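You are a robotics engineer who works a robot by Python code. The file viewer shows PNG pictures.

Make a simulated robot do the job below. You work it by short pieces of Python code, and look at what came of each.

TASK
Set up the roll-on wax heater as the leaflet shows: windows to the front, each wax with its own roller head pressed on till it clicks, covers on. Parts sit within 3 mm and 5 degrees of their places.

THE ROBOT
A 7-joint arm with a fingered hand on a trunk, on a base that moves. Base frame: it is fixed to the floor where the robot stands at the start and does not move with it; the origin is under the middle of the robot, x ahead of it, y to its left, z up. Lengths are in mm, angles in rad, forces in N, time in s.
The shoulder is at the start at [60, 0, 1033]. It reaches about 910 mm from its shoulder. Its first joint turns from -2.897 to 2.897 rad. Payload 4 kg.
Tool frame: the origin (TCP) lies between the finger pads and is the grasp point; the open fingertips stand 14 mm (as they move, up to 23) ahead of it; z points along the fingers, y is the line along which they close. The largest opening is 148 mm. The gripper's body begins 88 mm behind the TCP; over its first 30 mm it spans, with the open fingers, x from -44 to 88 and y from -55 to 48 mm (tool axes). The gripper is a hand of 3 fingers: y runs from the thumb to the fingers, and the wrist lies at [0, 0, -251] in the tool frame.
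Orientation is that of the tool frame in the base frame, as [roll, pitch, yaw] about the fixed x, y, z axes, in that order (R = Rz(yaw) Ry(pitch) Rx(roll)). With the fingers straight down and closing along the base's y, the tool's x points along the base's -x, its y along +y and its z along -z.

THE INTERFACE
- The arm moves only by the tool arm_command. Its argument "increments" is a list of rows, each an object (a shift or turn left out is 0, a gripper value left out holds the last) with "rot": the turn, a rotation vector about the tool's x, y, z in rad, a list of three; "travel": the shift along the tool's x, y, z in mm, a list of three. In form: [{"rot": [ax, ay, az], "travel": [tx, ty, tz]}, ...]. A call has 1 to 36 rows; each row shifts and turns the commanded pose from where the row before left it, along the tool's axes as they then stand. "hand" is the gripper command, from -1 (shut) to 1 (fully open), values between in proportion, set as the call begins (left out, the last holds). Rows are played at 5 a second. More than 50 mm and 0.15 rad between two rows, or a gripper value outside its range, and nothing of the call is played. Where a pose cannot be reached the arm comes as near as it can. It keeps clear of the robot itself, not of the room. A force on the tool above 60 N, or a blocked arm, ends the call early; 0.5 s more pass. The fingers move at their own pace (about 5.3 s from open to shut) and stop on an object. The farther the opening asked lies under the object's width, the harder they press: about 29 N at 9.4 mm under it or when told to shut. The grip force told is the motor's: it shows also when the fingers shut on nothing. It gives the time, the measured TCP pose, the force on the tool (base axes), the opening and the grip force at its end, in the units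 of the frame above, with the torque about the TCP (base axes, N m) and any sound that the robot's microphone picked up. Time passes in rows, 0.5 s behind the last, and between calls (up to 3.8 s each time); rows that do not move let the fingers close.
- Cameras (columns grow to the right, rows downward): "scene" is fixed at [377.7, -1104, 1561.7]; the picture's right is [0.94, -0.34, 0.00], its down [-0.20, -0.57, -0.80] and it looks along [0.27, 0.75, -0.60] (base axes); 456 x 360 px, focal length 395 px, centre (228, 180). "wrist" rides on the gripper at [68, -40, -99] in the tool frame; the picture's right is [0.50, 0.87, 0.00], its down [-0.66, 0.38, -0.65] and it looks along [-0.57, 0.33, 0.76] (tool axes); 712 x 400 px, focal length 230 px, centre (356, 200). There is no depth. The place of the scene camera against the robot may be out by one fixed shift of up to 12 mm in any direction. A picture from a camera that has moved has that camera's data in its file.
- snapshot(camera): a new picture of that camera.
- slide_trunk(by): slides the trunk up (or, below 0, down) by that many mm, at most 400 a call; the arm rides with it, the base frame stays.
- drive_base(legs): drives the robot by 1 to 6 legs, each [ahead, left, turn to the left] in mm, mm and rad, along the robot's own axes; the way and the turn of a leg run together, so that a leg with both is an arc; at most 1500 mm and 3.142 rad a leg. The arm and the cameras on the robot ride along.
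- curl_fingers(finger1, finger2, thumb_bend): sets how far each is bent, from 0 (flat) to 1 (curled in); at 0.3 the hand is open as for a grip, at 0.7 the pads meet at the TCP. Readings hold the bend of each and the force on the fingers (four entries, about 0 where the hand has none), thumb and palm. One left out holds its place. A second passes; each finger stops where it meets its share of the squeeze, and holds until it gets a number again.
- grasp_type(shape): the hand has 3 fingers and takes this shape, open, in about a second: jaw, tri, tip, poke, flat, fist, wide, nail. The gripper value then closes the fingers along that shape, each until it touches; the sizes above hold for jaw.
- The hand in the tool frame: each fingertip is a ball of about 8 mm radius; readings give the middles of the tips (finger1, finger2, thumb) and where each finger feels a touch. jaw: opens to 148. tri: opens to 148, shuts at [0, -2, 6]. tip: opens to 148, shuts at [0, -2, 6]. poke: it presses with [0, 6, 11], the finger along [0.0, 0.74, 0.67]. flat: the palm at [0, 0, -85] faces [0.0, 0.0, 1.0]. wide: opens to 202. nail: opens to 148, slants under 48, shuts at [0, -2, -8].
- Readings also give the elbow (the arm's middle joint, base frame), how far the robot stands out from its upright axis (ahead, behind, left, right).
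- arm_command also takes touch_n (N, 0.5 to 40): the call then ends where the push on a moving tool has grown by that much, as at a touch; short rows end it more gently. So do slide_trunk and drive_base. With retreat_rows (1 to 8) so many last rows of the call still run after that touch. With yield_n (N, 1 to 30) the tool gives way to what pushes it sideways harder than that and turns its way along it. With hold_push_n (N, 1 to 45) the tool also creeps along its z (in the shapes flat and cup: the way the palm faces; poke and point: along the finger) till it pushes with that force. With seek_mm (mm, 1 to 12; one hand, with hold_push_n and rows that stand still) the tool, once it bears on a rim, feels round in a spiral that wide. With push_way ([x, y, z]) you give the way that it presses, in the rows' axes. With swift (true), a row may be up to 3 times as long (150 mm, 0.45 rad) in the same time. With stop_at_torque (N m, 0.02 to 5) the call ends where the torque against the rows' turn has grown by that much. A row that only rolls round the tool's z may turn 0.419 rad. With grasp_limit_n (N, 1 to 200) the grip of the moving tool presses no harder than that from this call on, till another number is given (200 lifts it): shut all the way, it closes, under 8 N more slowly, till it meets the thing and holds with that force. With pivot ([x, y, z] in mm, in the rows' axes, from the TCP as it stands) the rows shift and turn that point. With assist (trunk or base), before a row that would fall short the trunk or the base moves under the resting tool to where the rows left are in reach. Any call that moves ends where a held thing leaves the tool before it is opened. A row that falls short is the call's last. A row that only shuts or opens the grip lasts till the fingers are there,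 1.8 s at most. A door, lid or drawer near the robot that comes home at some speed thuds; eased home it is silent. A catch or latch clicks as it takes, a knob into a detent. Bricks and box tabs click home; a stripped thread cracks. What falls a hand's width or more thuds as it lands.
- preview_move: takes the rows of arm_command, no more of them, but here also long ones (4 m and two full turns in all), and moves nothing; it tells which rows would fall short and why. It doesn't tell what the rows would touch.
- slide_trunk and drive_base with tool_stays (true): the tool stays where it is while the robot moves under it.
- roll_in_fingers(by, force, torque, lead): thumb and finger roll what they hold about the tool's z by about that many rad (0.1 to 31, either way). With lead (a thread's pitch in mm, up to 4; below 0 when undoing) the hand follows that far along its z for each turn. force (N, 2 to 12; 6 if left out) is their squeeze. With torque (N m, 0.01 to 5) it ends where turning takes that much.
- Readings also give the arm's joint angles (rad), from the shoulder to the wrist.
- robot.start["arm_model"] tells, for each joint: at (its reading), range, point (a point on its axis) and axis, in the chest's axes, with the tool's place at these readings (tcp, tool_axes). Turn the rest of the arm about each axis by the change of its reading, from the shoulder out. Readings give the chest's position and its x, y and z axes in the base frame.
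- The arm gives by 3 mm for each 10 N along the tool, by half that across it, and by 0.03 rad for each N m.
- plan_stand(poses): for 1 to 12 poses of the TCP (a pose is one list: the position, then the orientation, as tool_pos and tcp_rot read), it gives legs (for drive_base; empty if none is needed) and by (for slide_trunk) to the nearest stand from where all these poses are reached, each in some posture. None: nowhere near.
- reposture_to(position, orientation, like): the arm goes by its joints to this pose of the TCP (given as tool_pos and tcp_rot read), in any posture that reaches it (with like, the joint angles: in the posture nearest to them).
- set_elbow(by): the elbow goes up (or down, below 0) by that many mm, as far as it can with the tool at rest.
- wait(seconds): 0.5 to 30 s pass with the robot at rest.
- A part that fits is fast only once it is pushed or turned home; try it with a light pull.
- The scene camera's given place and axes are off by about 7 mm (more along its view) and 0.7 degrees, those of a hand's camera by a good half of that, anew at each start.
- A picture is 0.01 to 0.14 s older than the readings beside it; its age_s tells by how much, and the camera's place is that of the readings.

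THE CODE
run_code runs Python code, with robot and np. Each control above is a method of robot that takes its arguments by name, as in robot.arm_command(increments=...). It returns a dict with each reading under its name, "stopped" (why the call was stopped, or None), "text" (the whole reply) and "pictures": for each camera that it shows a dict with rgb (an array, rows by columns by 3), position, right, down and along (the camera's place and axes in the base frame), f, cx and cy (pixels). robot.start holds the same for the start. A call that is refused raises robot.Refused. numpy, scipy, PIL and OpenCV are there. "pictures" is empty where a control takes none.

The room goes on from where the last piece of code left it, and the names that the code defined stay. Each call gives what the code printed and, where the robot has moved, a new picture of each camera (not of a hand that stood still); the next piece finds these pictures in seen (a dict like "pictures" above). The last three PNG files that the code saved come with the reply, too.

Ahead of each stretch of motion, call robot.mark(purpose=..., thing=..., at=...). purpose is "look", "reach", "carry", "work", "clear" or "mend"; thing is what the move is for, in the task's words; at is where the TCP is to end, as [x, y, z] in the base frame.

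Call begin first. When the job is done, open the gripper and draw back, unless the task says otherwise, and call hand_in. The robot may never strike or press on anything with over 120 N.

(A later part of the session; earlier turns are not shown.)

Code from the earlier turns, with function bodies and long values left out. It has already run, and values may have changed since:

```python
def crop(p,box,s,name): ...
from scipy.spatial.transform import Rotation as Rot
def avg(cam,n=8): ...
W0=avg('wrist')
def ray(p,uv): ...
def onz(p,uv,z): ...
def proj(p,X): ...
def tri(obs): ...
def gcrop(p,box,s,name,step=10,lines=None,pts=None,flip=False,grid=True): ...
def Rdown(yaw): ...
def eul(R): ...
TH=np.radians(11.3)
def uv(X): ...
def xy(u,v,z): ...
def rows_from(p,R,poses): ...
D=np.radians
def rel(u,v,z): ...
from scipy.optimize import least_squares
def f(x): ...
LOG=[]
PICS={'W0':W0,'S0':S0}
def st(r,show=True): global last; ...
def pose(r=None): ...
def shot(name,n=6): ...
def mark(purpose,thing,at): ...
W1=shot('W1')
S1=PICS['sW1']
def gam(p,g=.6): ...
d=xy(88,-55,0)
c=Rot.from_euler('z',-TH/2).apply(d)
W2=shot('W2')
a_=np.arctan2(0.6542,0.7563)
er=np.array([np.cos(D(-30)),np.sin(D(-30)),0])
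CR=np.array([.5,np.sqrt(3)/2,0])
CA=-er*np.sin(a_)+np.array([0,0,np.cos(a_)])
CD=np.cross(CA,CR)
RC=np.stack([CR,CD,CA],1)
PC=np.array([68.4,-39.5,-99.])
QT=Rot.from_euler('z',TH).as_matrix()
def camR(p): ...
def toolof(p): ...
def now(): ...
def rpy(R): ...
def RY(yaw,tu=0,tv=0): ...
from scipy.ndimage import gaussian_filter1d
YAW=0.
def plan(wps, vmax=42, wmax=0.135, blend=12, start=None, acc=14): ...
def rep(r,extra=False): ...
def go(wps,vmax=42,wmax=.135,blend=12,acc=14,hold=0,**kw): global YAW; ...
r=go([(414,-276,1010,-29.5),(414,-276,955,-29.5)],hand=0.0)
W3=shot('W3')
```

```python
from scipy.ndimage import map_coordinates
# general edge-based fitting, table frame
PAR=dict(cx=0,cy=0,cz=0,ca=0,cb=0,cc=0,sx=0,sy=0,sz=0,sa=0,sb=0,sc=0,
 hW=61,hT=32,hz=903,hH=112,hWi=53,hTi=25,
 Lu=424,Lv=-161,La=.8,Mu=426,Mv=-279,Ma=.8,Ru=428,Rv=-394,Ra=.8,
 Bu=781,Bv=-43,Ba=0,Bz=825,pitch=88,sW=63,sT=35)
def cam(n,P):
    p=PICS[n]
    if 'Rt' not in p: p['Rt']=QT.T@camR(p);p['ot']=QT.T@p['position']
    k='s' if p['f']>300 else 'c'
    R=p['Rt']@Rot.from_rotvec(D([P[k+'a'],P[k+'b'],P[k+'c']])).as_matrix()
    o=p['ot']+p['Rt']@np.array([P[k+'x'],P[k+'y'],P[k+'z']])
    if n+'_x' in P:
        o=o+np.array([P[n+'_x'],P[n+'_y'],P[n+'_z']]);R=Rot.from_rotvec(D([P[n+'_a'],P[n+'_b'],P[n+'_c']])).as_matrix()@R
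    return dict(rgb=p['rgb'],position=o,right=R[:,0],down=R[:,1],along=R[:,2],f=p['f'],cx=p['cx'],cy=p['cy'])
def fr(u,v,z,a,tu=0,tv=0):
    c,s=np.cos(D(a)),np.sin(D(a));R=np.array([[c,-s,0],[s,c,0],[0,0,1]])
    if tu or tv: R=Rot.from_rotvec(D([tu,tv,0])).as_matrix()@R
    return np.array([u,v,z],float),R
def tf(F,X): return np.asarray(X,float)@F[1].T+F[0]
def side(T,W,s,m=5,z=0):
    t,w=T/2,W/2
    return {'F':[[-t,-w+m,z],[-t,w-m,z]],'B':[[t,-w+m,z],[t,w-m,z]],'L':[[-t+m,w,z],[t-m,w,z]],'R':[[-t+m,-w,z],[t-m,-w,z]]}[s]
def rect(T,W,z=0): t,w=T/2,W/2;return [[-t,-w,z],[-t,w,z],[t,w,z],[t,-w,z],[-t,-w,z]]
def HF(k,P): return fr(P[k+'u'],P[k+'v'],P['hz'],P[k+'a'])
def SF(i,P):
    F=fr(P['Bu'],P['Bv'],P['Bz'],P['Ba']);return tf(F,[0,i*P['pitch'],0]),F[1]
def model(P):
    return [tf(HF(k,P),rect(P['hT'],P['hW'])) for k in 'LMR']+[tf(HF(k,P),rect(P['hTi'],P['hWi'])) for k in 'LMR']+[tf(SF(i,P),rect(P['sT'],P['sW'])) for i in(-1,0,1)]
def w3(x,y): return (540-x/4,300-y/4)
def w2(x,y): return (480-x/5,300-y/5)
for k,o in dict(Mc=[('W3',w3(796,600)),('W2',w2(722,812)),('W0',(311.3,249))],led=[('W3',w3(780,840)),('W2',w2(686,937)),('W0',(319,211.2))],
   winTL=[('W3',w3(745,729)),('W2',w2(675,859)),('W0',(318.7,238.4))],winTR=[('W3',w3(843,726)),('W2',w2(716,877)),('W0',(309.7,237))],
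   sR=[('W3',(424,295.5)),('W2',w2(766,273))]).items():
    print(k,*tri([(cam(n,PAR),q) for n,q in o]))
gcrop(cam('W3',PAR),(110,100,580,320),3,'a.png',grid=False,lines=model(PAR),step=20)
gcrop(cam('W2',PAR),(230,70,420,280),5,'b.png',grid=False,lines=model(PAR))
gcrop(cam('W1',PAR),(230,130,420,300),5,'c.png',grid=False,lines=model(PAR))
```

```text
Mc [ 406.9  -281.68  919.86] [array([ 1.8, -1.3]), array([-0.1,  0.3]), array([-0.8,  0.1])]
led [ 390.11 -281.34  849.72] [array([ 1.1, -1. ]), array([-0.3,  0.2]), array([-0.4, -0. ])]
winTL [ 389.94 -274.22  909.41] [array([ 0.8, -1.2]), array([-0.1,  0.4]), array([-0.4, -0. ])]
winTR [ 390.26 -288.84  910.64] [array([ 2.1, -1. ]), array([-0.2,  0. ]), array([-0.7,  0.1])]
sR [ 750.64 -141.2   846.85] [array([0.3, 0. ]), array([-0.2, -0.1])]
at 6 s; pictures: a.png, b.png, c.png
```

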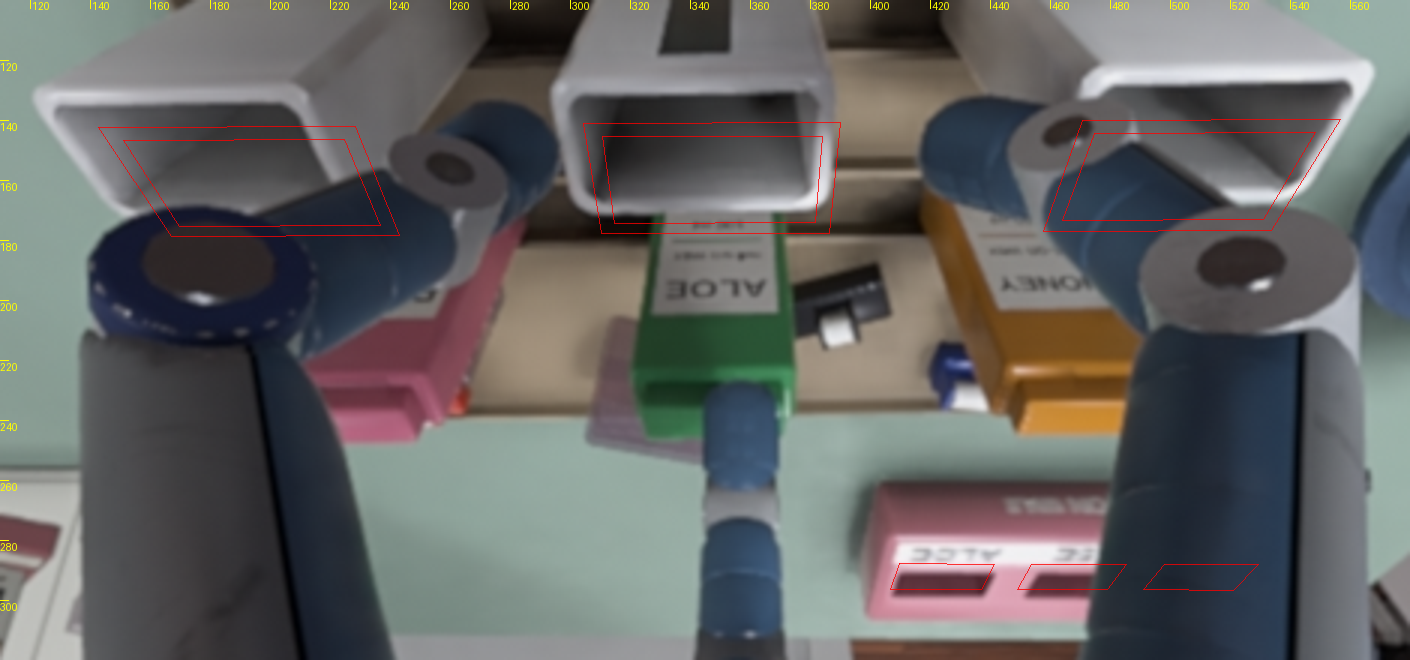

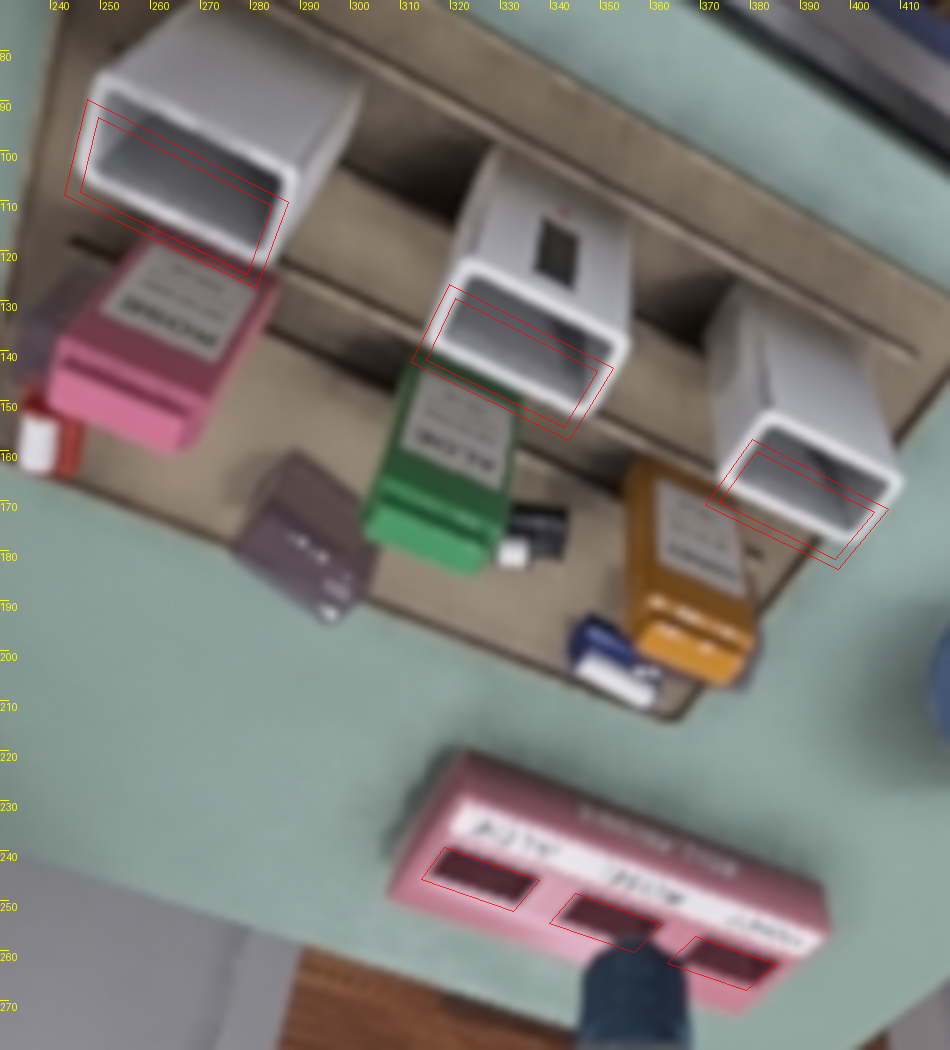

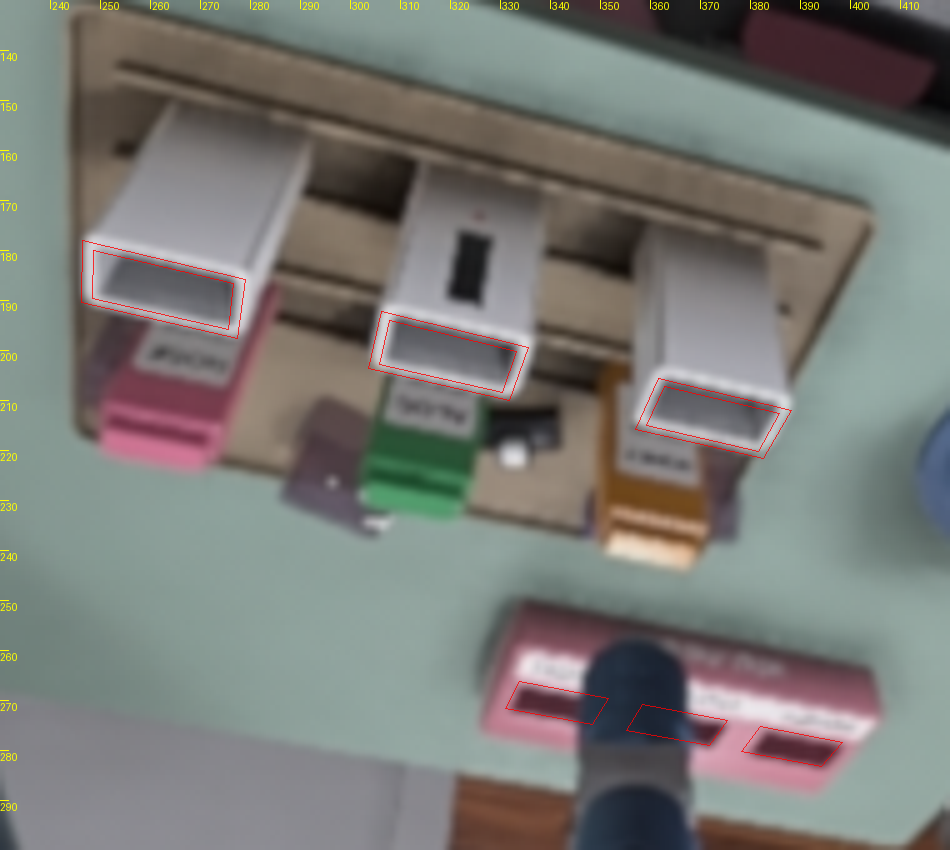

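```python
def measure(c,seg,rng=3,pol=0,ch=None,minlen=2.5):
    q=proj(c,seg);d=q[1]-q[0];L=np.linalg.norm(d)
    if L<minlen: return None
    t=d/L;nn=np.array([-t[1],t[0]]);k=int(np.clip(L//6,1,6));out=[]
    s=np.arange(-rng-1.5,rng+1.51,.25);img=c['rgb'].astype(float)
    for j in range(k):
        tt=np.linspace(j/k,(j+1)/k,max(3,int(L/k)));B=q[0]+tt[:,None]*d
        G=B[:,None,:]+s[None,:,None]*nn
        if G.min()<1 or G[...,0].max()>img.shape[1]-1 or G[...,1].max()>img.shape[0]-1: continue
        x0,y0=np.maximum(G.reshape(-1,2).min(0).astype(int)-4,0);x1,y1=G.reshape(-1,2).max(0).astype(int)+5
        sub=img[y0:y1,x0:x1]
        pr=np.stack([map_coordinates(sub[...,i],[G[...,1]-.5-y0,G[...,0]-.5-x0],order=3,mode='nearest').mean(0) for i in range(3)],1)
        g=gaussian_filter1d(pr,1.6,axis=0,order=1,mode='nearest')*4
        m=np.linalg.norm(g,axis=1)/1.7 if not pol else pol*(g@(np.ones(3)/3 if ch is None else np.array(ch)))
        idx=[i for i in range(6,len(s)-6) if m[i]>=m[i-1] and m[i]>m[i+1] and m[i]>2.5]
        if not idx: continue
        i=max(idx,key=lambda i:m[i]*np.exp(-.5*(s[i]/rng)**2));o=s[i]+.25*.5*(m[i-1]-m[i+1])/(m[i-1]-2*m[i]+m[i+1])
        out.append(B.mean(0)+o*nn)
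    return np.array(out) if out else None
def E(n,fn,pol=0,ref=None,t=(0,1),w=1,ch=None,tag=''):
    # pol +1: brighter toward ref point
    return dict(n=n,fn=fn,pol=pol,ref=ref,t=t,w=w,ch=ch,tag=tag,m=None)
def remeasure(ED,P,rng):
    C={}
    for e in ED:
        if 'pt' in e: continue
        c=C.setdefault(e['n'],None) or cam(e['n'],P);C[e['n']]=c
        S=np.array(e['fn'](P));S=np.array([S[0]+(S[1]-S[0])*x for x in e['t']]);pol=e['pol']
        if pol:
            q=proj(c,S);r=proj(c,e['ref'](P));d=q[1]-q[0];pol*=np.sign((r-q[0])@np.array([-d[1],d[0]]))
        e['m']=measure(c,S,rng,pol,e['ch'])
def resid(ED,P):
    C={};out=[]
    for e in ED:
        if e.get('m') is None and 'pt' not in e: out.append(np.zeros(0));continue
        if e['n'] not in C: C[e['n']]=cam(e['n'],P)
        q=proj(C[e['n']],e['fn'](P))
        if 'pt' in e: out.append((q-e['pt'])*e['w']);continue
        d=q[1]-q[0];nn=np.array([-d[1],d[0]])/np.linalg.norm(d)
        out.append((e['m']-q[0])@nn*e['w']/max(1,len(e['m'])/2)**.5)
    return out
def fit(ED,P,free,pri={},sig=.25,show=True):
    x0=np.array([P[k] for k in free],float)
    def f(x):
        Q=dict(P);Q.update(zip(free,x))
        r=np.concatenate(resid(ED,Q))/sig
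        r=np.sign(r)*np.sqrt(4*np.log1p(r*r/4))
        return np.r_[r,[(Q[k]-m)/s for k,(m,s) in pri.items() if k in free],(x-x0)*1e-2]
    s=least_squares(f,x0,diff_step=None,x_scale=1.,max_nfev=25);P.update(zip(free,map(float,s.x)))
    sd=np.sqrt(np.diag(np.linalg.inv(s.jac.T@s.jac)))
    if show:
        r=np.concatenate(resid(ED,P));print('n',len(r),'med',np.median(abs(r)).round(2),'rms',r.std().round(2),' '.join(f'{k}={v:.2f}±{e:.2f}' for k,v,e in zip(free,s.x,sd)))
def draw(n,P,box,s,name,lines=None,ED=(),flip=False,g=1,step=10,pts=None):
    c=cam(n,P)
    if g!=1:c=gam(c,g)
    pts=list(pts or [])+[ray(c,m)[0]+100*ray(c,m)[1] for e in ED if e['n']==n and e.get('m') is not None for m in e['m']]
    gcrop(c,box,s,name,grid=False,lines=lines,pts=pts,flip=flip,step=step)
def heater_edges(n,Ff,outer,inner,tag=''):
    o=[]
    for s in outer:o.append(E(n,lambda P,s=s:tf(Ff(P),side(P['hT'],P['hW'],s,7)),1,lambda P:Ff(P)[0],tag=tag+'o'+s))
    for s in inner:o.append(E(n,lambda P,s=s:tf(Ff(P),side(P['hTi'],P['hWi'],s,4)),-1,lambda P:Ff(P)[0],tag=tag+'i'+s))
    return o
def sock_edges(n,i,sides,t=(0,1),w=1): return [E(n,lambda P,s=s:tf(SF(i,P),side(P['sT'],P['sW'],s,5)),-1,lambda P:SF(i,P)[0],t=t,w=w,tag=f's{i}{s}') for s in sides]
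PAR.update(hz=920,Lu=404.5,Lv=-170,Mu=407,Mv=-281.5,Ru=409,Rv=-393,La=1.3,Ma=1.3,Ra=1.3,hW=58,hT=31,hWi=50,hTi=23,Bu=751,Bv=-56.5,Bz=846.5,pitch=84,sW=59,sT=32,sx=-8,sb=-.5)
def PT(n,fn,q,w=1): return dict(n=n,fn=fn,pt=np.array(q,float),w=w,tag='pt')
ini=[PT(n,lambda P,k=k:HF(k,P)[0],q) for n,k,q in [('W3','M',w3(796,602)),('W2','M',w2(722,812)),('W0','M',(311.3,249)),('W2','L',(390.7,165.5)),('W2','R',(267,103.5)),('W0','R',(238.7,235.5)),('W0','L',(375.5,261)),('W1','M',(319.3,201)),('W1','R',(262,187.3)),('S0','M',(149.4,177)),('S0','L',(134.4,158.3)),('S0','R',(166.3,198.7))]]
ini+=[PT(n,lambda P,k=k:SF(k,P)[0],q) for n,k,q in [('W3',-1,(424,295.5)),('W2',-1,w2(766,273)),('W2',1,w2(520,188)),('W0',1,(393.3,316)),('S0',1,(207.3,122.5)),('S0',-1,(231,143))]]
PRI={**{k:(0,3) for k in('cx','cy','cz')},**{k:(0,.35) for k in('ca','cb','cc')},**{k:(0,9) for k in('sx','sy','sz')},**{k:(0,.6) for k in('sa','sb','sc')}}
CAM=['cx','cy','cz','ca','cb','cc'];SC=['sx','sy','sz','sa','sb','sc']
fit(ini,PAR,CAM+SC+['hz','Lu','Lv','Mu','Mv','Ru','Rv','Bu','Bv','Bz','Ba','pitch'],PRI,sig=.5)
ED=[]
for n,k,o,i in [('W0','M','BLR','FBLR'),('W0','R','BR','FBLR'),('W0','L','L','FL'),('W1','M','BLR','FBLR'),('W1','R','BR','FBLR'),('W1','L','BL','FBLR'),('W2','M','BLR','FBLR'),('W2','R','BR','FBLR'),('W2','L','BL','FBLR'),('W3','M','BLR','FBLR'),('W3','R','R','FR'),('W3','L','L','FL'),('S0','M','BL','FBLR'),('S0','R','B','FBLR'),('S0','L','BL','FBLR')]:
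    ED+=heater_edges(n,lambda P,k=k:HF(k,P),o,i,k)
for n,ii in [('W0',[1]),('W1',[1]),('W2',[-1,1]),('W3',[-1]),('S0',[-1,0,1])]:
    for i in ii: ED+=sock_edges(n,i,'FBLR')
for rng in (2,1.2):
    remeasure(ED,PAR,rng);fit(ED,PAR,list(PAR),PRI)
print([(e['n'],e['tag'],r.mean().round(2)) for e,r in zip(ED,resid(ED,PAR)) if len(r) and abs(r.mean())>.3])
draw('W3',PAR,(110,100,580,320),3,'a.png',model(PAR),ED,step=20)
draw('W2',PAR,(230,70,420,280),5,'b.png',model(PAR),ED)
```

```text
n 36 med 0.11 rms 0.26 cx=-2.05±2.00 cy=-0.52±2.31 cz=-0.34±2.54 ca=0.16±0.19 cb=-0.25±0.16 cc=0.41±0.18 sx=-9.22±6.12 sy=-3.29±5.66 sz=3.69±7.24 sa=0.01±0.27 sb=-0.33±0.30 sc=0.12±0.37 hz=917.95±3.27 Lu=405.43±1.91 Lv=-176.84±2.03 Mu=407.38±1.77 Mv=-285.38±1.97 Ru=409.26±1.99 Rv=-395.28±2.17 Bu=753.38±4.07 Bv=-61.30±2.84 Bz=844.13±4.30 Ba=0.09±0.72 pitch=84.92±0.94
n 224 med 0.1 rms 0.38 cx=0.87±0.59 cy=-0.11±1.92 cz=0.04±2.25 ca=0.22±0.05 cb=-0.56±0.06 cc=0.42±0.07 sx=-12.04±3.33 sy=-6.72±3.59 sz=7.22±4.50 sa=-0.14±0.15 sb=-0.27±0.15 sc=0.16±0.14 hW=60.29±0.26 hT=34.49±0.26 hz=917.76±2.90 hH=112.00±100.00 hWi=50.07±0.18 hTi=24.37±0.15 Lu=405.38±0.61 Lv=-173.73±0.57 La=1.16±0.46 Mu=407.53±0.63 Mv=-283.42±0.55 Ma=1.04±0.36 Ru=409.61±0.68 Rv=-393.06±0.60 Ra=1.08±0.42 Bu=752.60±1.50 Bv=-61.29±0.87 Ba=-0.20±0.21 Bz=843.18±3.11 pitch=84.57±0.31 sW=58.41±0.54 sT=31.10±0.50
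n 229 med 0.09 rms 0.18 cx=0.88±0.52 cy=0.00±1.92 cz=0.11±2.24 ca=0.22±0.04 cb=-0.54±0.06 cc=0.40±0.06 sx=-11.69±3.30 sy=-6.71±3.50 sz=7.59±4.46 sa=-0.13±0.14 sb=-0.29±0.15 sc=0.15±0.14 hW=60.48±0.25 hT=34.48±0.26 hz=917.86±2.89 hH=112.00±100.00 hWi=50.44±0.21 hTi=24.36±0.15 Lu=405.42±0.59 Lv=-173.74±0.46 La=1.16±0.43 Mu=407.64±0.61 Mv=-283.22±0.47 Ma=1.21±0.35 Ru=409.74±0.67 Rv=-392.81±0.48 Ra=1.07±0.40 Bu=752.59±1.46 Bv=-61.01±0.77 Ba=-0.19±0.21 Bz=843.33±3.10 pitch=84.63±0.30 sW=58.35±0.53 sT=31.09±0.50
[('W0', 'RoR', np.float64(-0.43)), ('W1', 'MiB', np.float64(-0.35)), ('W1', 'LiB', np.float64(-0.37)), ('W2', 'RiR', np.float64(0.56)), ('W3', 'MiB', np.float64(0.52)), ('S0', 'RiL', np.float64(0.32)), ('S0', 'LiL', np.float64(0.39)), ('W2', 's-1L', np.float64(0.48)), ('W3', 's-1L', np.float64(-0.31))]
at 6 s; pictures: a.png, b.png
```

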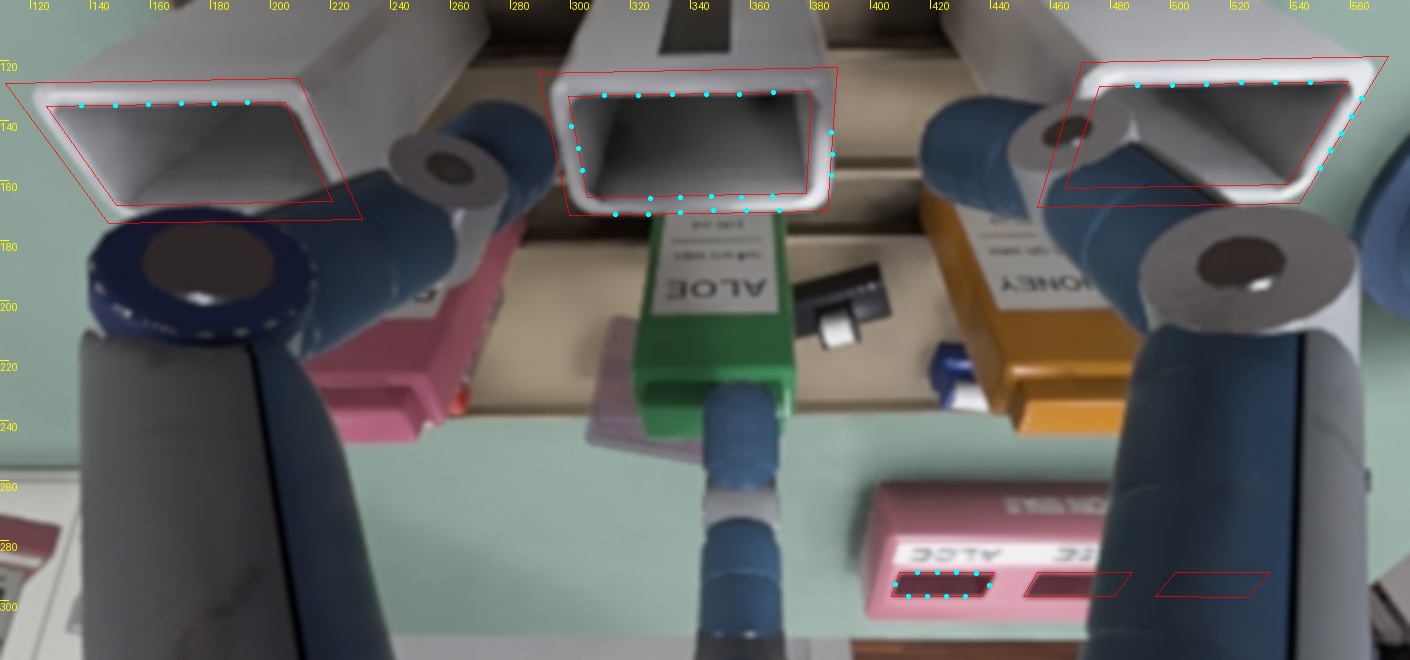

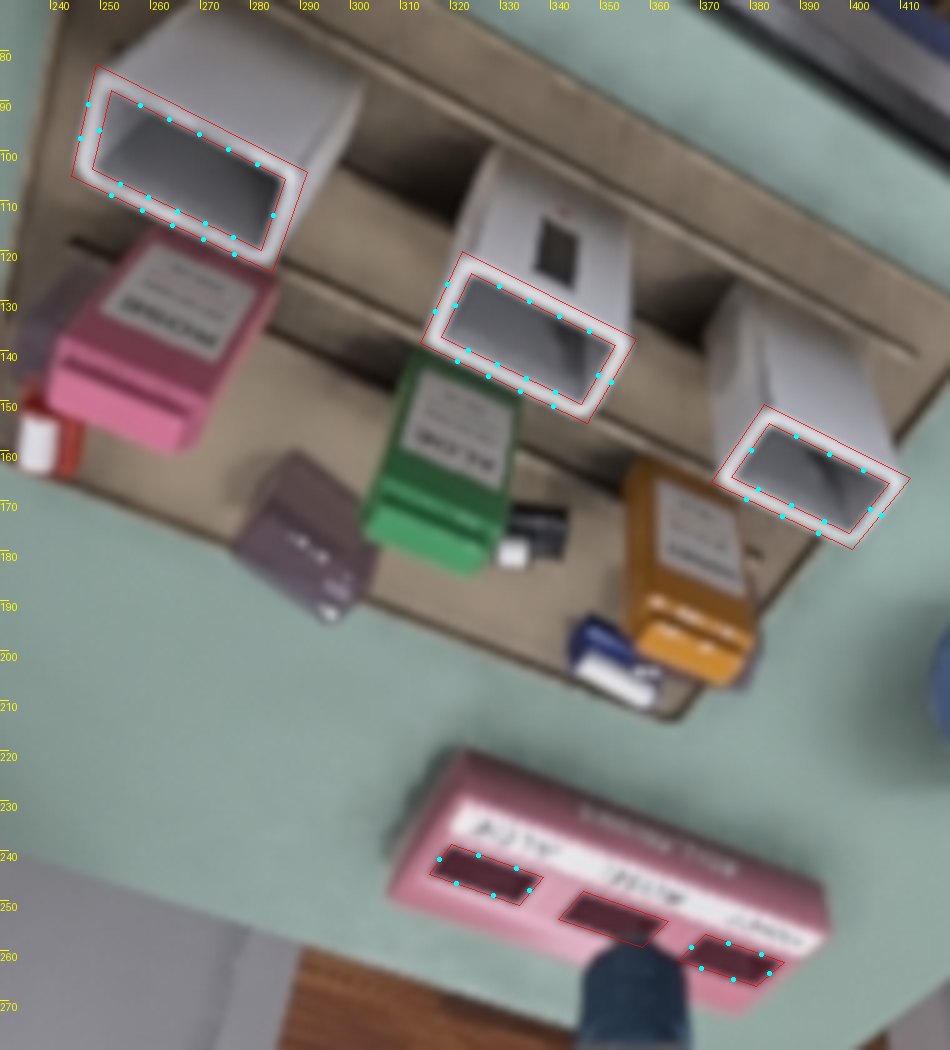

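```python
mark('reach','middle heater',xy(394.6,-283.5,906))
r=go([(395.5,-283.5,940,-28.85),(394.6,-283.5,906,-28.85)],vmax=20,acc=8,blend=5,hand=-0.06)
W4=shot('W4')
draw('W4',PAR,(180,40,540,300),4,'a.png',model(PAR),flip=True)
```

```text
t 7.6 uvz [ 395.7  -284.04  906.28] rpy [ -0.01  -0.13 -28.97] F [ 0.22  0.06 -0.3 ] T [ 0.01 -0.02  0.  ] op 68.7 g 0.0 stop None
    {"joints allow a turn about the tool's z of": [5.934, -2.269]}
    bend [0.51, 0.51, 0.51] ff [0.0, 0.0, 0.0, 0.0, 0.0, 0.1] tips [[37.1, 21.2, 6.1], [-37.1, 20.8, 6.1], [-0.3, -42.6, 6.4]] r [42.73 42.53 42.6 ] q [0.567, 0.459, -0.206, 2.286, 0.23, 0.412, -2.026] elbow [ 295.4  -156.82 1439.1 ] trunk [-588.0, 2.0]
at 8 s; pictures: scene, wrist, a.png
```

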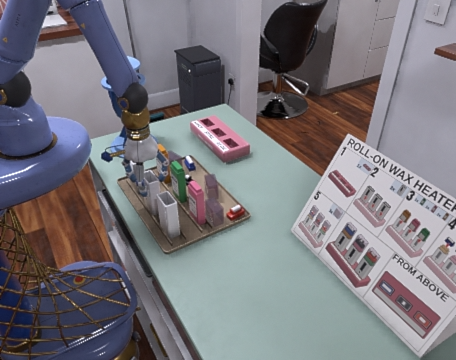

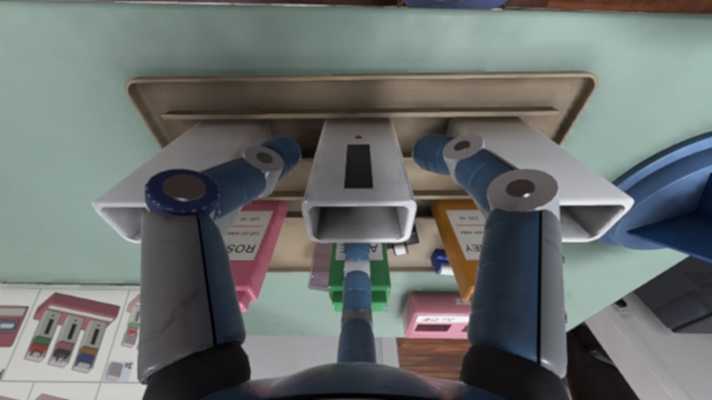

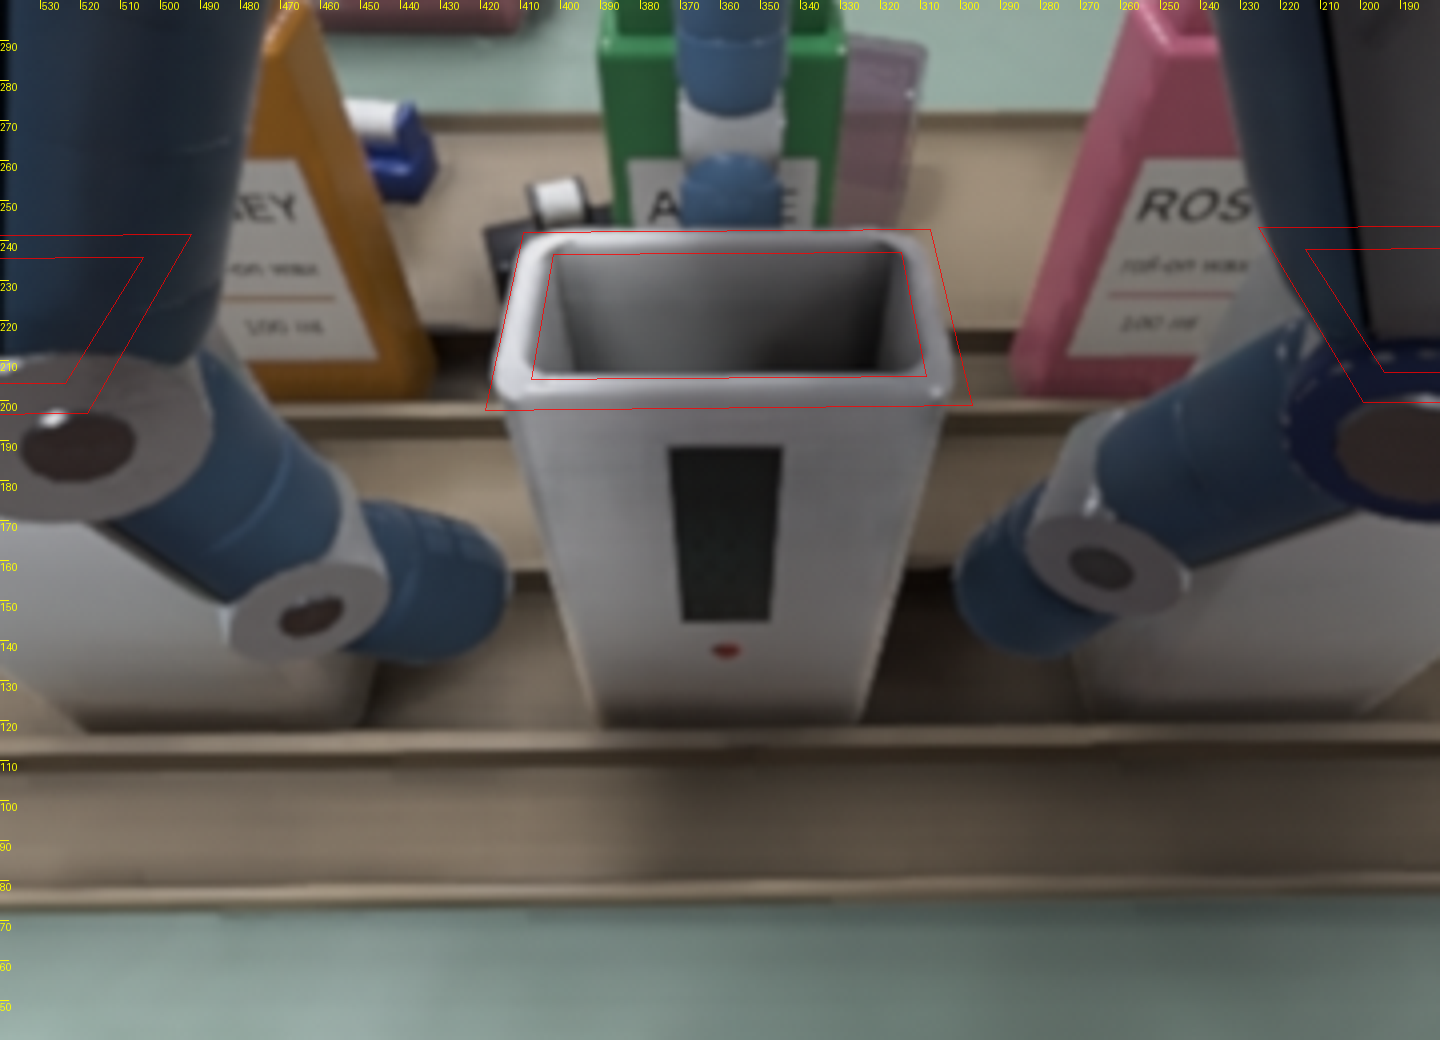

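```python
import inspect
LUT=255*(np.arange(256)/255.)**2.2
def measure(c,seg,rng=3,pol=0,ch=None,minlen=2.5):
    q=proj(c,seg);d=q[1]-q[0];L=np.linalg.norm(d)
    if L<minlen: return None
    t=d/L;nn=np.array([-t[1],t[0]]);k=int(np.clip(L//6,1,6));out=[]
    s=np.arange(-rng-1.5,rng+1.51,.25);img=c['rgb']
    for j in range(k):
        tt=np.linspace(j/k,(j+1)/k,max(3,int(L/k)));B=q[0]+tt[:,None]*d
        G=B[:,None,:]+s[None,:,None]*nn
        if G.min()<1 or G[...,0].max()>img.shape[1]-1 or G[...,1].max()>img.shape[0]-1: continue
        x0,y0=np.maximum(G.reshape(-1,2).min(0).astype(int)-4,0);x1,y1=G.reshape(-1,2).max(0).astype(int)+5
        sub=LUT[img[y0:y1,x0:x1]]
        pr=np.stack([map_coordinates(sub[...,i],[G[...,1]-.5-y0,G[...,0]-.5-x0],order=3,mode='nearest').mean(0) for i in range(3)],1)
        pr=pr/(pr.mean()+2)*50
        g=gaussian_filter1d(pr,1.6,axis=0,order=1,mode='nearest')*4
        m=np.linalg.norm(g,axis=1)/1.7 if not pol else pol*(g@(np.ones(3)/3 if ch is None else np.array(ch)))
        idx=[i for i in range(6,len(s)-6) if m[i]>=m[i-1] and m[i]>m[i+1] and m[i]>2.5]
        if not idx: continue
        i=max(idx,key=lambda i:m[i]*np.exp(-.5*(s[i]/rng)**2));o=s[i]+.25*.5*(m[i-1]-m[i+1])/(m[i-1]-2*m[i]+m[i+1])
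        out.append(B.mean(0)+o*nn)
    return np.array(out) if out else None
def campos(n,P):
    p=PICS[n]
    if 'Rt' not in p: cam(n,P)
    return p['ot']
def vsil(n,F,T,W,rc,sg,z0,z1,P):
    # silhouette edge of a rounded prism; sg=+1: on the left as seen from the camera looking at it
    o=(campos(n,P)-F[0])@F[1];best=None
    b0=np.arctan2(-o[1],-o[0])
    for a in(-1,1):
        for b in(-1,1):
            c=np.array([a*(T/2-rc),b*(W/2-rc)]);d=c-o[:2];an=np.arctan2(d[1],d[0])+sg*np.arcsin(min(1,rc/np.hypot(*d)))
            k=sg*((an-b0+np.pi)%(2*np.pi)-np.pi)
            if best is None or k>best[0]: best=(k,c+sg*rc*np.array([-np.sin(an),np.cos(an)]))
    x,y=best[1];return tf(F,[[x,y,z0],[x,y,z1]])
def face_edges(n,Ff,T,w,z0,z1,sides,pol,tag='',sgn=-1,t=(0,1),wt=1):
    def seg(P,s):
        x=sgn*P[T]/2;h=P[w]/2;a,b=-P[z0],-P[z1]
        return tf(Ff(P),{'T':[[x,-h*.8,a],[x,h*.8,a]],'B':[[x,-h*.8,b],[x,h*.8,b]],'L':[[x,h,a-4],[x,h,b+5]],'R':[[x,-h,a-4],[x,-h,b+5]]}[s])
    return [E(n,lambda P,s=s:seg(P,s),pol,lambda P:tf(Ff(P),[sgn*P[T]/2,0,-(P[z0]+P[z1])/2]),tag=tag+s,t=t,w=wt) for s in sides]
def hsil(n,Ff,sg,z0=-10,z1=-95,w=1): return [E(n,lambda P,s=s:vsil(n,Ff(P),P['hT'],P['hW'],P['hr'],s,z0,z1,P),tag=f'sil{s}',w=w) for s in sg]
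def tip_edges(n,i,angs):
    p,R=toolof(PICS[n]);T=np.array(PICS[n]['st']['fingertips'][i]);X=p+R@T;c=cam(n,PAR)
    d=X-c['position'];L=np.linalg.norm(d);d/=L;a=c['right']-d*(d@c['right']);a/=np.linalg.norm(a);b=np.cross(d,a);o=[]
    for an in D(angs):
        e=a*np.cos(an)+b*np.sin(an);t=np.cross(d,e)
        o.append(E(n,lambda P,e=e,t=t:np.array([X+e*P['tr']-t*1.2,X+e*P['tr']+t*1.2]),tag=f'tip{i}',w=.15))
    return o
def w4(x,y): return (540-x/4,300-y/4)
PAR.update(wW=14.5,w0=8.5,w1=60,hr=6,tr=8,hW=58.5,hT=32.5,hWi=51.5,hTi=25)
for k,o in dict(led=[('W3',w3(780,840)),('W4',w4(726,651)),('W0',(319,211.2))],winTL=[('W3',w3(745,729)),('W4',w4(667,447)),('W0',(318.7,238.4))],winBR=[('W3',w3(822,822)),('W4',w4(770,620)),('W0',(314,215.3))],
  labTL=[('W3',w3(681,382)),('W4',w4(627,159))],labTR=[('W3',w3(852,380)),('W4',w4(819,158))],roseTL=[('W3',w3(1115,376)),('W4',w4(1121,160)),('W2',w2(1036,787))],roseBL=[('W4',w4(1067,358)),('W2',w2(991,853))],
  honTR=[('W3',w3(391,387)),('W4',w4(297,159)),('W2',w2(594,586))],railL=[('W3',w3(68,912)),('W4',(559,111.5)),('W2',w2(332,791))]).items():
    print(k,*tri([(cam(n,PAR),q) for n,q in o]))
FM=lambda P:HF('M',P)
ED+=heater_edges('W4',FM,'BLR','FLR','M')+heater_edges('W4',lambda P:HF('L',P),'L','L','L')+heater_edges('W4',lambda P:HF('R',P),'R','R','R')
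for n in ('W0','W1','W2','W3','W4'): ED+=face_edges(n,FM,'hT','wW','w0','w1','TBLR',-1,'win')
ED+=hsil('W4',FM,(1,-1))+hsil('W3',FM,(1,-1))+hsil('W3',lambda P:HF('L',P),(1,))+hsil('W3',lambda P:HF('R',P),(-1,))+hsil('W4',lambda P:HF('L',P),(1,))+hsil('W4',lambda P:HF('R',P),(-1,))
ET=[]
for n in('W3','W4'): ET+=tip_edges(n,0,[150,180,210,240,270])+tip_edges(n,2,[30,0,-30,-60,-90])
for n in('W2','W3'): ET+=tip_edges(n,1,[180,225,270,315,0])
draw('W4',PAR,(180,40,540,300),4,'a.png',[e['fn'](PAR) for e in ED+ET if e['n']=='W4'],flip=True)
draw('W3',PAR,(180,40,540,300),4,'b.png',[e['fn'](PAR) for e in ED+ET if e['n']=='W3'],flip=True)
```

```text
led [ 391.39 -283.11  846.66] [array([-0.5,  0.7]), array([-0.6, -0.9]), array([0.4, 0.2])]
winTL [ 391.57 -275.56  907.07] [array([-1. ,  0.8]), array([-0.8, -1.5]), array([0.7, 0.4])]
winBR [ 391.06 -290.71  859.71] [array([-0.1,  0.6]), array([-0.5, -0.8]), array([0.2, 0.1])]
labTL [ 478.71 -260.9   893.17] [array([-0.3,  0.1]), array([ 0.4, -0.1])]
labTR [ 478.73 -300.83  893.74] [array([-0.2,  0. ]), array([ 0.2, -0. ])]
roseTL [ 488.94 -370.    884.15] [array([-2. ,  0.2]), array([-0.9, -2.5]), array([1. , 1.7])]
roseBL [ 484.14 -370.9   829.12] [array([0.4, 0.4]), array([-0.1, -0.3])]
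honTR [ 479.19 -192.36  892.07] [array([-0.3,  0.9]), array([-0.2, -0.4]), array([ 0.3, -0.2])]
railL [ 381.75 -122.02  818.64] [array([-0.2, -1.8]), array([ 0. , -0.5]), array([-0.2,  0.9])]
at 8 s; pictures: a.png, b.png
```

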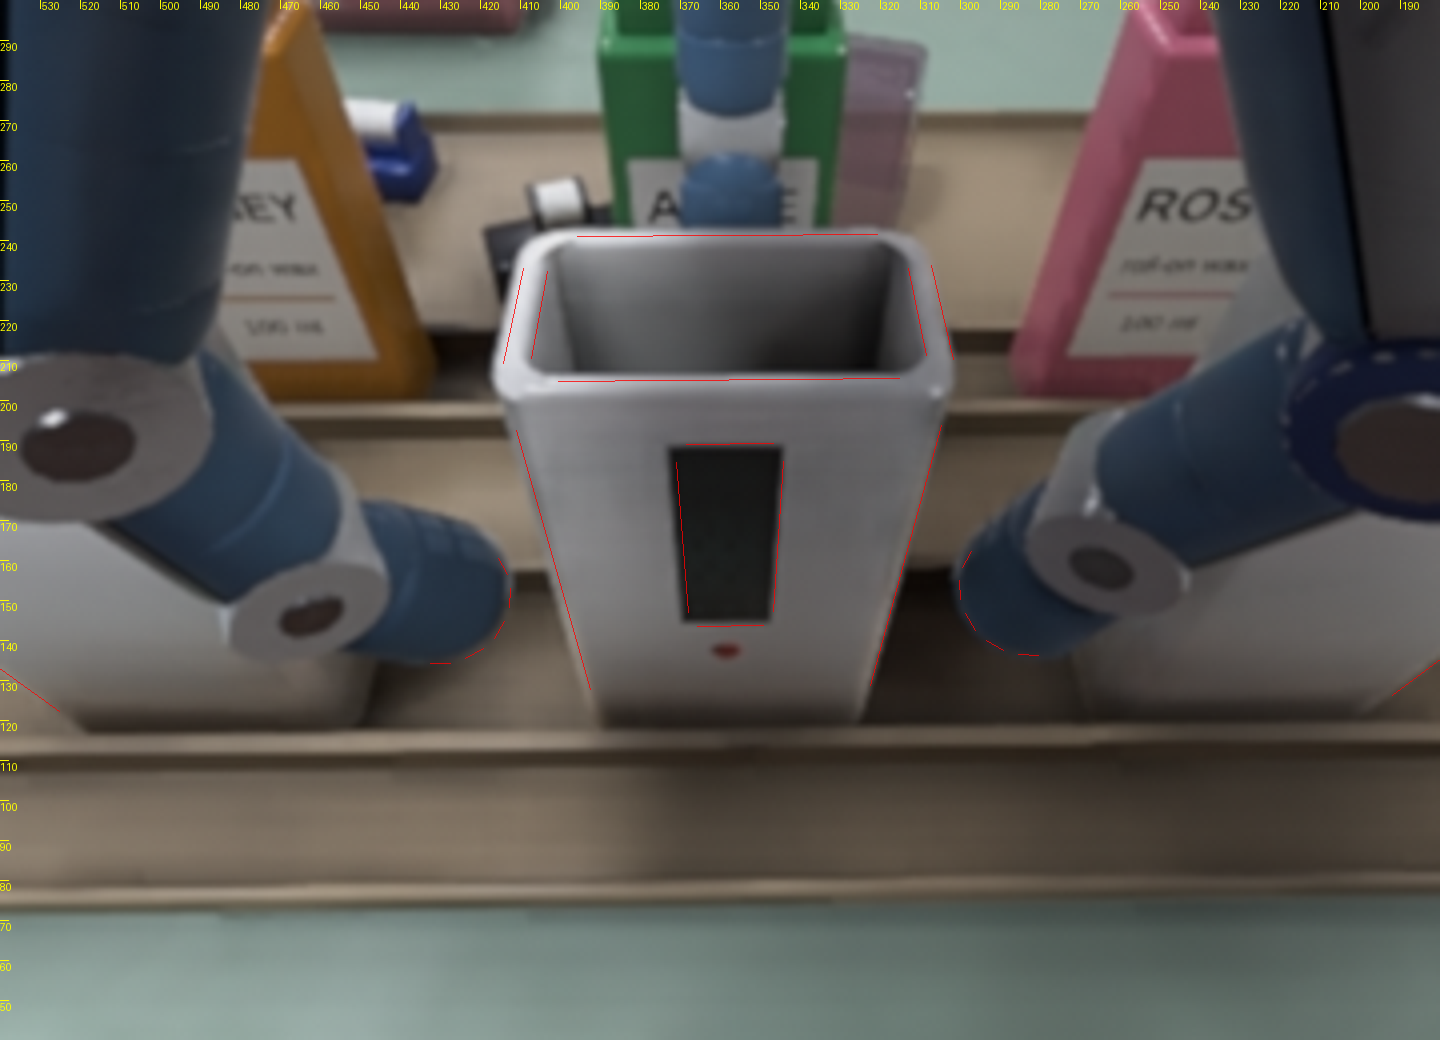

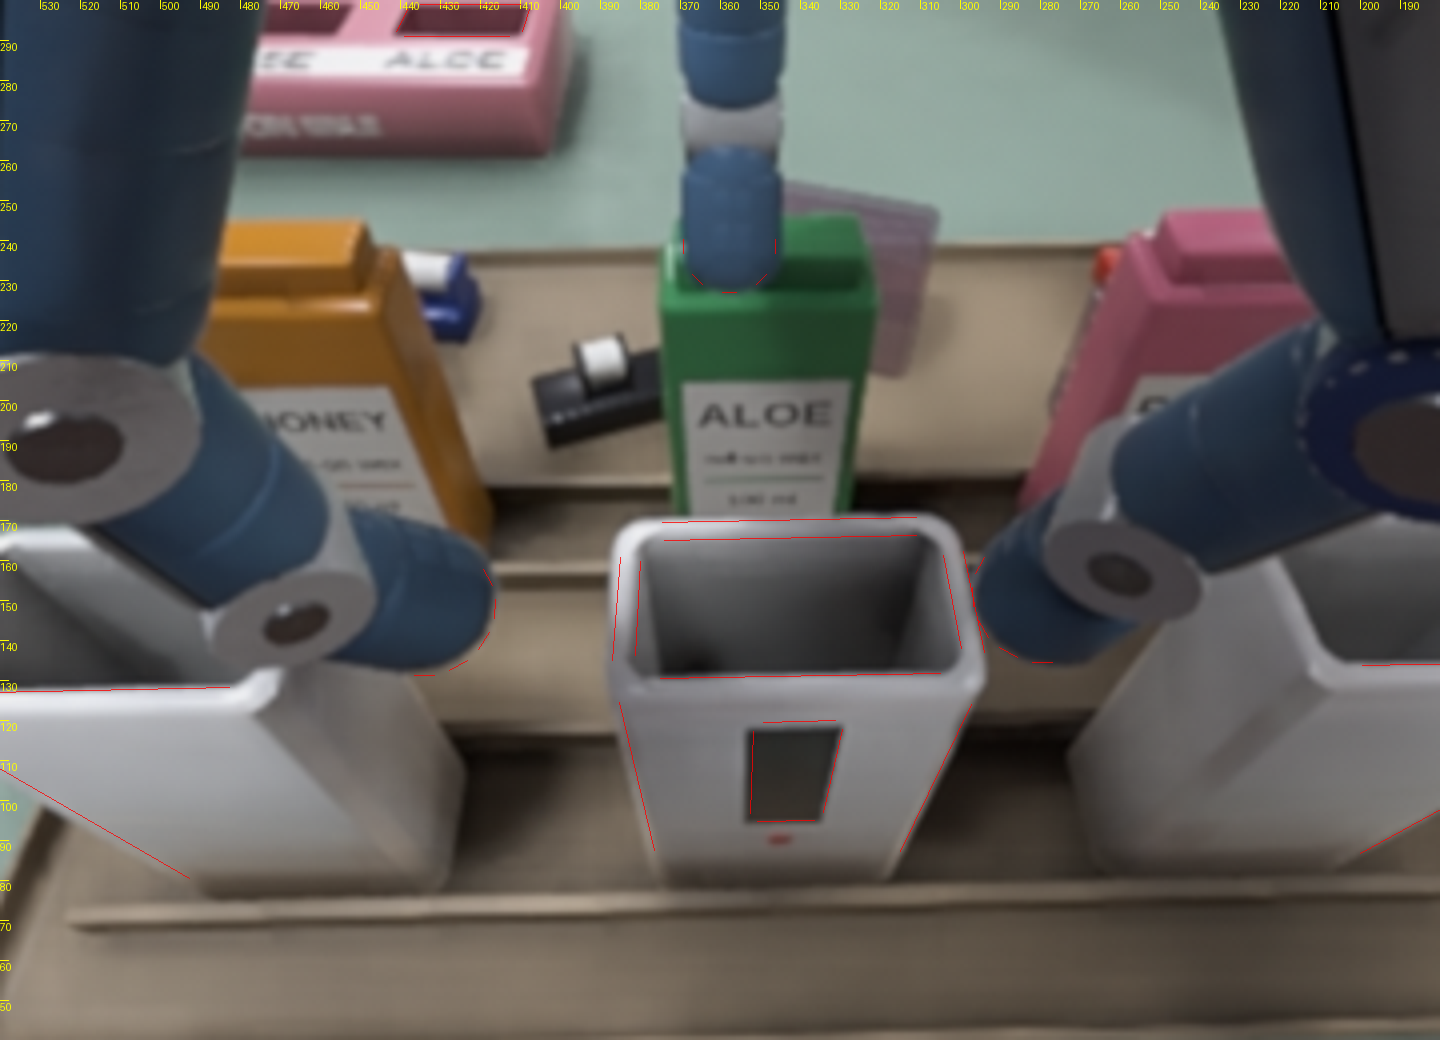

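```python
def addimg(n,sp=.6,sr=.08):
    ks=[n+'_'+k for k in 'xyzabc']
    for k in ks: PAR.setdefault(k,0.);PRI[k]=(0,sp if k[-1] in 'xyz' else sr)
    return ks
def tip_edges(n,i,angs):
    p,R=toolof(PICS[n]);T=np.array(PICS[n]['st']['fingertips'][i]);X=p+R@T;c=cam(n,PAR)
    d=X-c['position'];L=np.linalg.norm(d);d/=L;a=c['right']-d*(d@c['right']);a/=np.linalg.norm(a);b=np.cross(d,a);o=[]
    PICS[n+'t']=PICS[n]
    for an in D(angs):
        e=a*np.cos(an)+b*np.sin(an);t=np.cross(d,e)
        o.append(E(n+'t',lambda P,e=e,t=t:np.array([X+e*P['tr']-t*1.2,X+e*P['tr']+t*1.2]),tag=f'tip{i}',w=.2))
    return o
ET=[]
for n in('W3','W4'): ET+=tip_edges(n,0,[150,180,210,240,270])+tip_edges(n,2,[30,0,-30,-60,-90])
for n in('W2','W3'): ET+=tip_edges(n,1,[180,225,270,315,0])
IM=sum([addimg(n) for n in('W0','W1','W2','W3','W4')],[])
PAR.update(wW=15.5,w0=9.3,w1=59,Mv=-282.8);PRI['tr']=(8,.3);PRI['hr']=(6,1)
G=['hW','hT','hz','hWi','hTi','Lu','Lv','La','Mu','Mv','Ma','Ru','Rv','Ra','Bu','Bv','Ba','Bz','pitch','sW','sT','wW','w0','w1','hr','tr']
import time;t0=time.time()
for rng in (2,1.2):
    remeasure(ED+ET,PAR,rng);fit(ED+ET,PAR,CAM+SC+G+IM,PRI)
print(time.time()-t0)
def bad(ED,P,th=.4): print([(e['n'],e['tag'],float(r.mean().round(2))) for e,r in zip(ED,resid(ED,P)) if len(r) and abs(r.mean())>th])
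bad(ED,PAR)
```

```text
n 409 med 0.08 rms 0.24 cx=0.63±0.27 cy=-0.81±0.40 cz=0.29±0.90 ca=0.05±0.08 cb=-0.45±0.09 cc=0.03±0.11 sx=-5.50±3.77 sy=-7.51±3.17 sz=4.80±5.15 sa=-0.11±0.15 sb=-0.51±0.19 sc=-0.24±0.17 hW=59.57±0.17 hT=34.02±0.19 hz=916.92±1.01 hWi=52.57±0.16 hTi=25.32±0.15 Lu=405.80±0.74 Lv=-172.84±0.57 La=1.42±0.35 Mu=408.70±0.66 Mv=-282.72±0.43 Ma=1.44±0.22 Ru=411.81±0.70 Rv=-392.57±0.51 Ra=1.63±0.33 Bu=753.65±2.21 Bv=-57.90±1.47 Ba=0.57±0.28 Bz=842.88±1.66 pitch=85.00±0.40 sW=60.29±0.53 sT=34.99±0.55 wW=15.84±0.12 w0=9.00±0.24 w1=59.37±0.38 hr=5.67±0.30 tr=8.19±0.19 W0_x=-0.52±0.47 W0_y=-0.15±0.46 W0_z=-0.06±0.44 W0_a=0.00±0.06 W0_b=0.04±0.06 W0_c=-0.03±0.06 W1_x=-0.08±0.48 W1_y=-0.16±0.48 W1_z=-0.25±0.51 W1_a=-0.00±0.06 W1_b=0.01±0.06 W1_c=-0.03±0.06 W2_x=0.15±0.42 W2_y=0.16±0.44 W2_z=-0.19±0.48 W2_a=0.01±0.06 W2_b=-0.02±0.06 W2_c=0.03±0.05 W3_x=0.47±0.39 W3_y=0.25±0.39 W3_z=0.51±0.37 W3_a=-0.04±0.05 W3_b=-0.04±0.06 W3_c=-0.02±0.05 W4_x=-0.02±0.39 W4_y=-0.15±0.38 W4_z=-0.02±0.41 W4_a=0.01±0.05 W4_b=0.01±0.07 W4_c=0.04±0.05
n 418 med 0.09 rms 0.19 cx=0.68±0.27 cy=-0.92±0.40 cz=0.02±0.90 ca=0.03±0.08 cb=-0.46±0.09 cc=0.02±0.11 sx=-5.92±3.72 sy=-7.65±3.11 sz=4.36±5.12 sa=-0.11±0.15 sb=-0.49±0.19 sc=-0.25±0.17 hW=59.68±0.17 hT=34.02±0.19 hz=917.10±1.01 hWi=52.44±0.16 hTi=25.32±0.15 Lu=405.64±0.74 Lv=-172.87±0.57 La=1.41±0.34 Mu=408.52±0.66 Mv=-282.75±0.43 Ma=1.47±0.22 Ru=411.64±0.70 Rv=-392.60±0.51 Ra=1.61±0.32 Bu=753.65±2.21 Bv=-57.81±1.47 Ba=0.57±0.28 Bz=843.05±1.65 pitch=85.06±0.40 sW=60.40±0.53 sT=35.04±0.55 wW=15.83±0.12 w0=9.00±0.24 w1=59.31±0.38 hr=5.72±0.30 tr=8.22±0.19 W0_x=-0.53±0.47 W0_y=-0.12±0.46 W0_z=-0.07±0.44 W0_a=0.00±0.06 W0_b=0.04±0.06 W0_c=-0.03±0.06 W1_x=-0.10±0.47 W1_y=-0.13±0.48 W1_z=-0.28±0.51 W1_a=0.01±0.06 W1_b=0.02±0.06 W1_c=-0.03±0.06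 W2_x=0.12±0.42 W2_y=0.21±0.44 W2_z=-0.19±0.48 W2_a=0.02±0.06 W2_b=-0.01±0.06 W2_c=0.03±0.05 W3_x=0.54±0.38 W3_y=0.11±0.39 W3_z=0.53±0.37 W3_a=-0.02±0.05 W3_b=-0.03±0.06 W3_c=-0.02±0.05 W4_x=-0.02±0.39 W4_y=-0.12±0.38 W4_z=-0.01±0.41 W4_a=-0.04±0.05 W4_b=-0.02±0.07 W4_c=0.04±0.05
6.733128547668457
[('W0', 'MiR', -0.48), ('W1', 'MiR', -0.51), ('W1', 'LiR', -0.45), ('W3', 'MiB', 0.51), ('S0', 'MiL', 0.57), ('S0', 'RiL', 0.61), ('S0', 'LiL', 0.65), ('W2', 's1F', -1.02), ('W4', 'MiR', 0.6)]
at 8 s; pictures: none, as the robot has not moved
```

```python
def bend(r): return float((137.5-r)/185)
def curl(r1,r2,r3=None):
    return rep(robot.curl_fingers(finger1=bend(r1),finger2=bend(r2),thumb_bend=bend(r3 or r1)),True)
r=curl(19.5,34)
W5=shot('W5')
draw('W5',PAR,(180,40,540,300),4,'a.png',model(PAR),flip=True)
```

```text
t 8.9 uvz [ 395.08 -284.15  905.65] rpy [ -0.14  -0.11 -28.98] F [0.08 0.39 0.1 ] T [0.   0.01 0.02] op 17.1 g 3.0 stop None
    {'mean force': [0.2, -0.29, 0.14], 'touch': [[10.4, 11.7, 6.0], [-27.1, 15.2, 4.9], [-5.7, -16.3, 4.6]]}
    bend [0.65, 0.54, 0.63] ff [1.9, 3.1, 0.0, 0.0, 1.4, 0.1] tips [[15.9, 8.6, 5.1], [-32.5, 17.7, 6.2], [0.5, -18.9, 5.0]] r [18.08 37.01 18.91] q [0.569, 0.461, -0.206, 2.286, 0.23, 0.41, -2.026] elbow [ 294.46 -158.47 1439.1 ] trunk [-588.0, 2.0]
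at 9 s; pictures: scene, wrist, a.png
```

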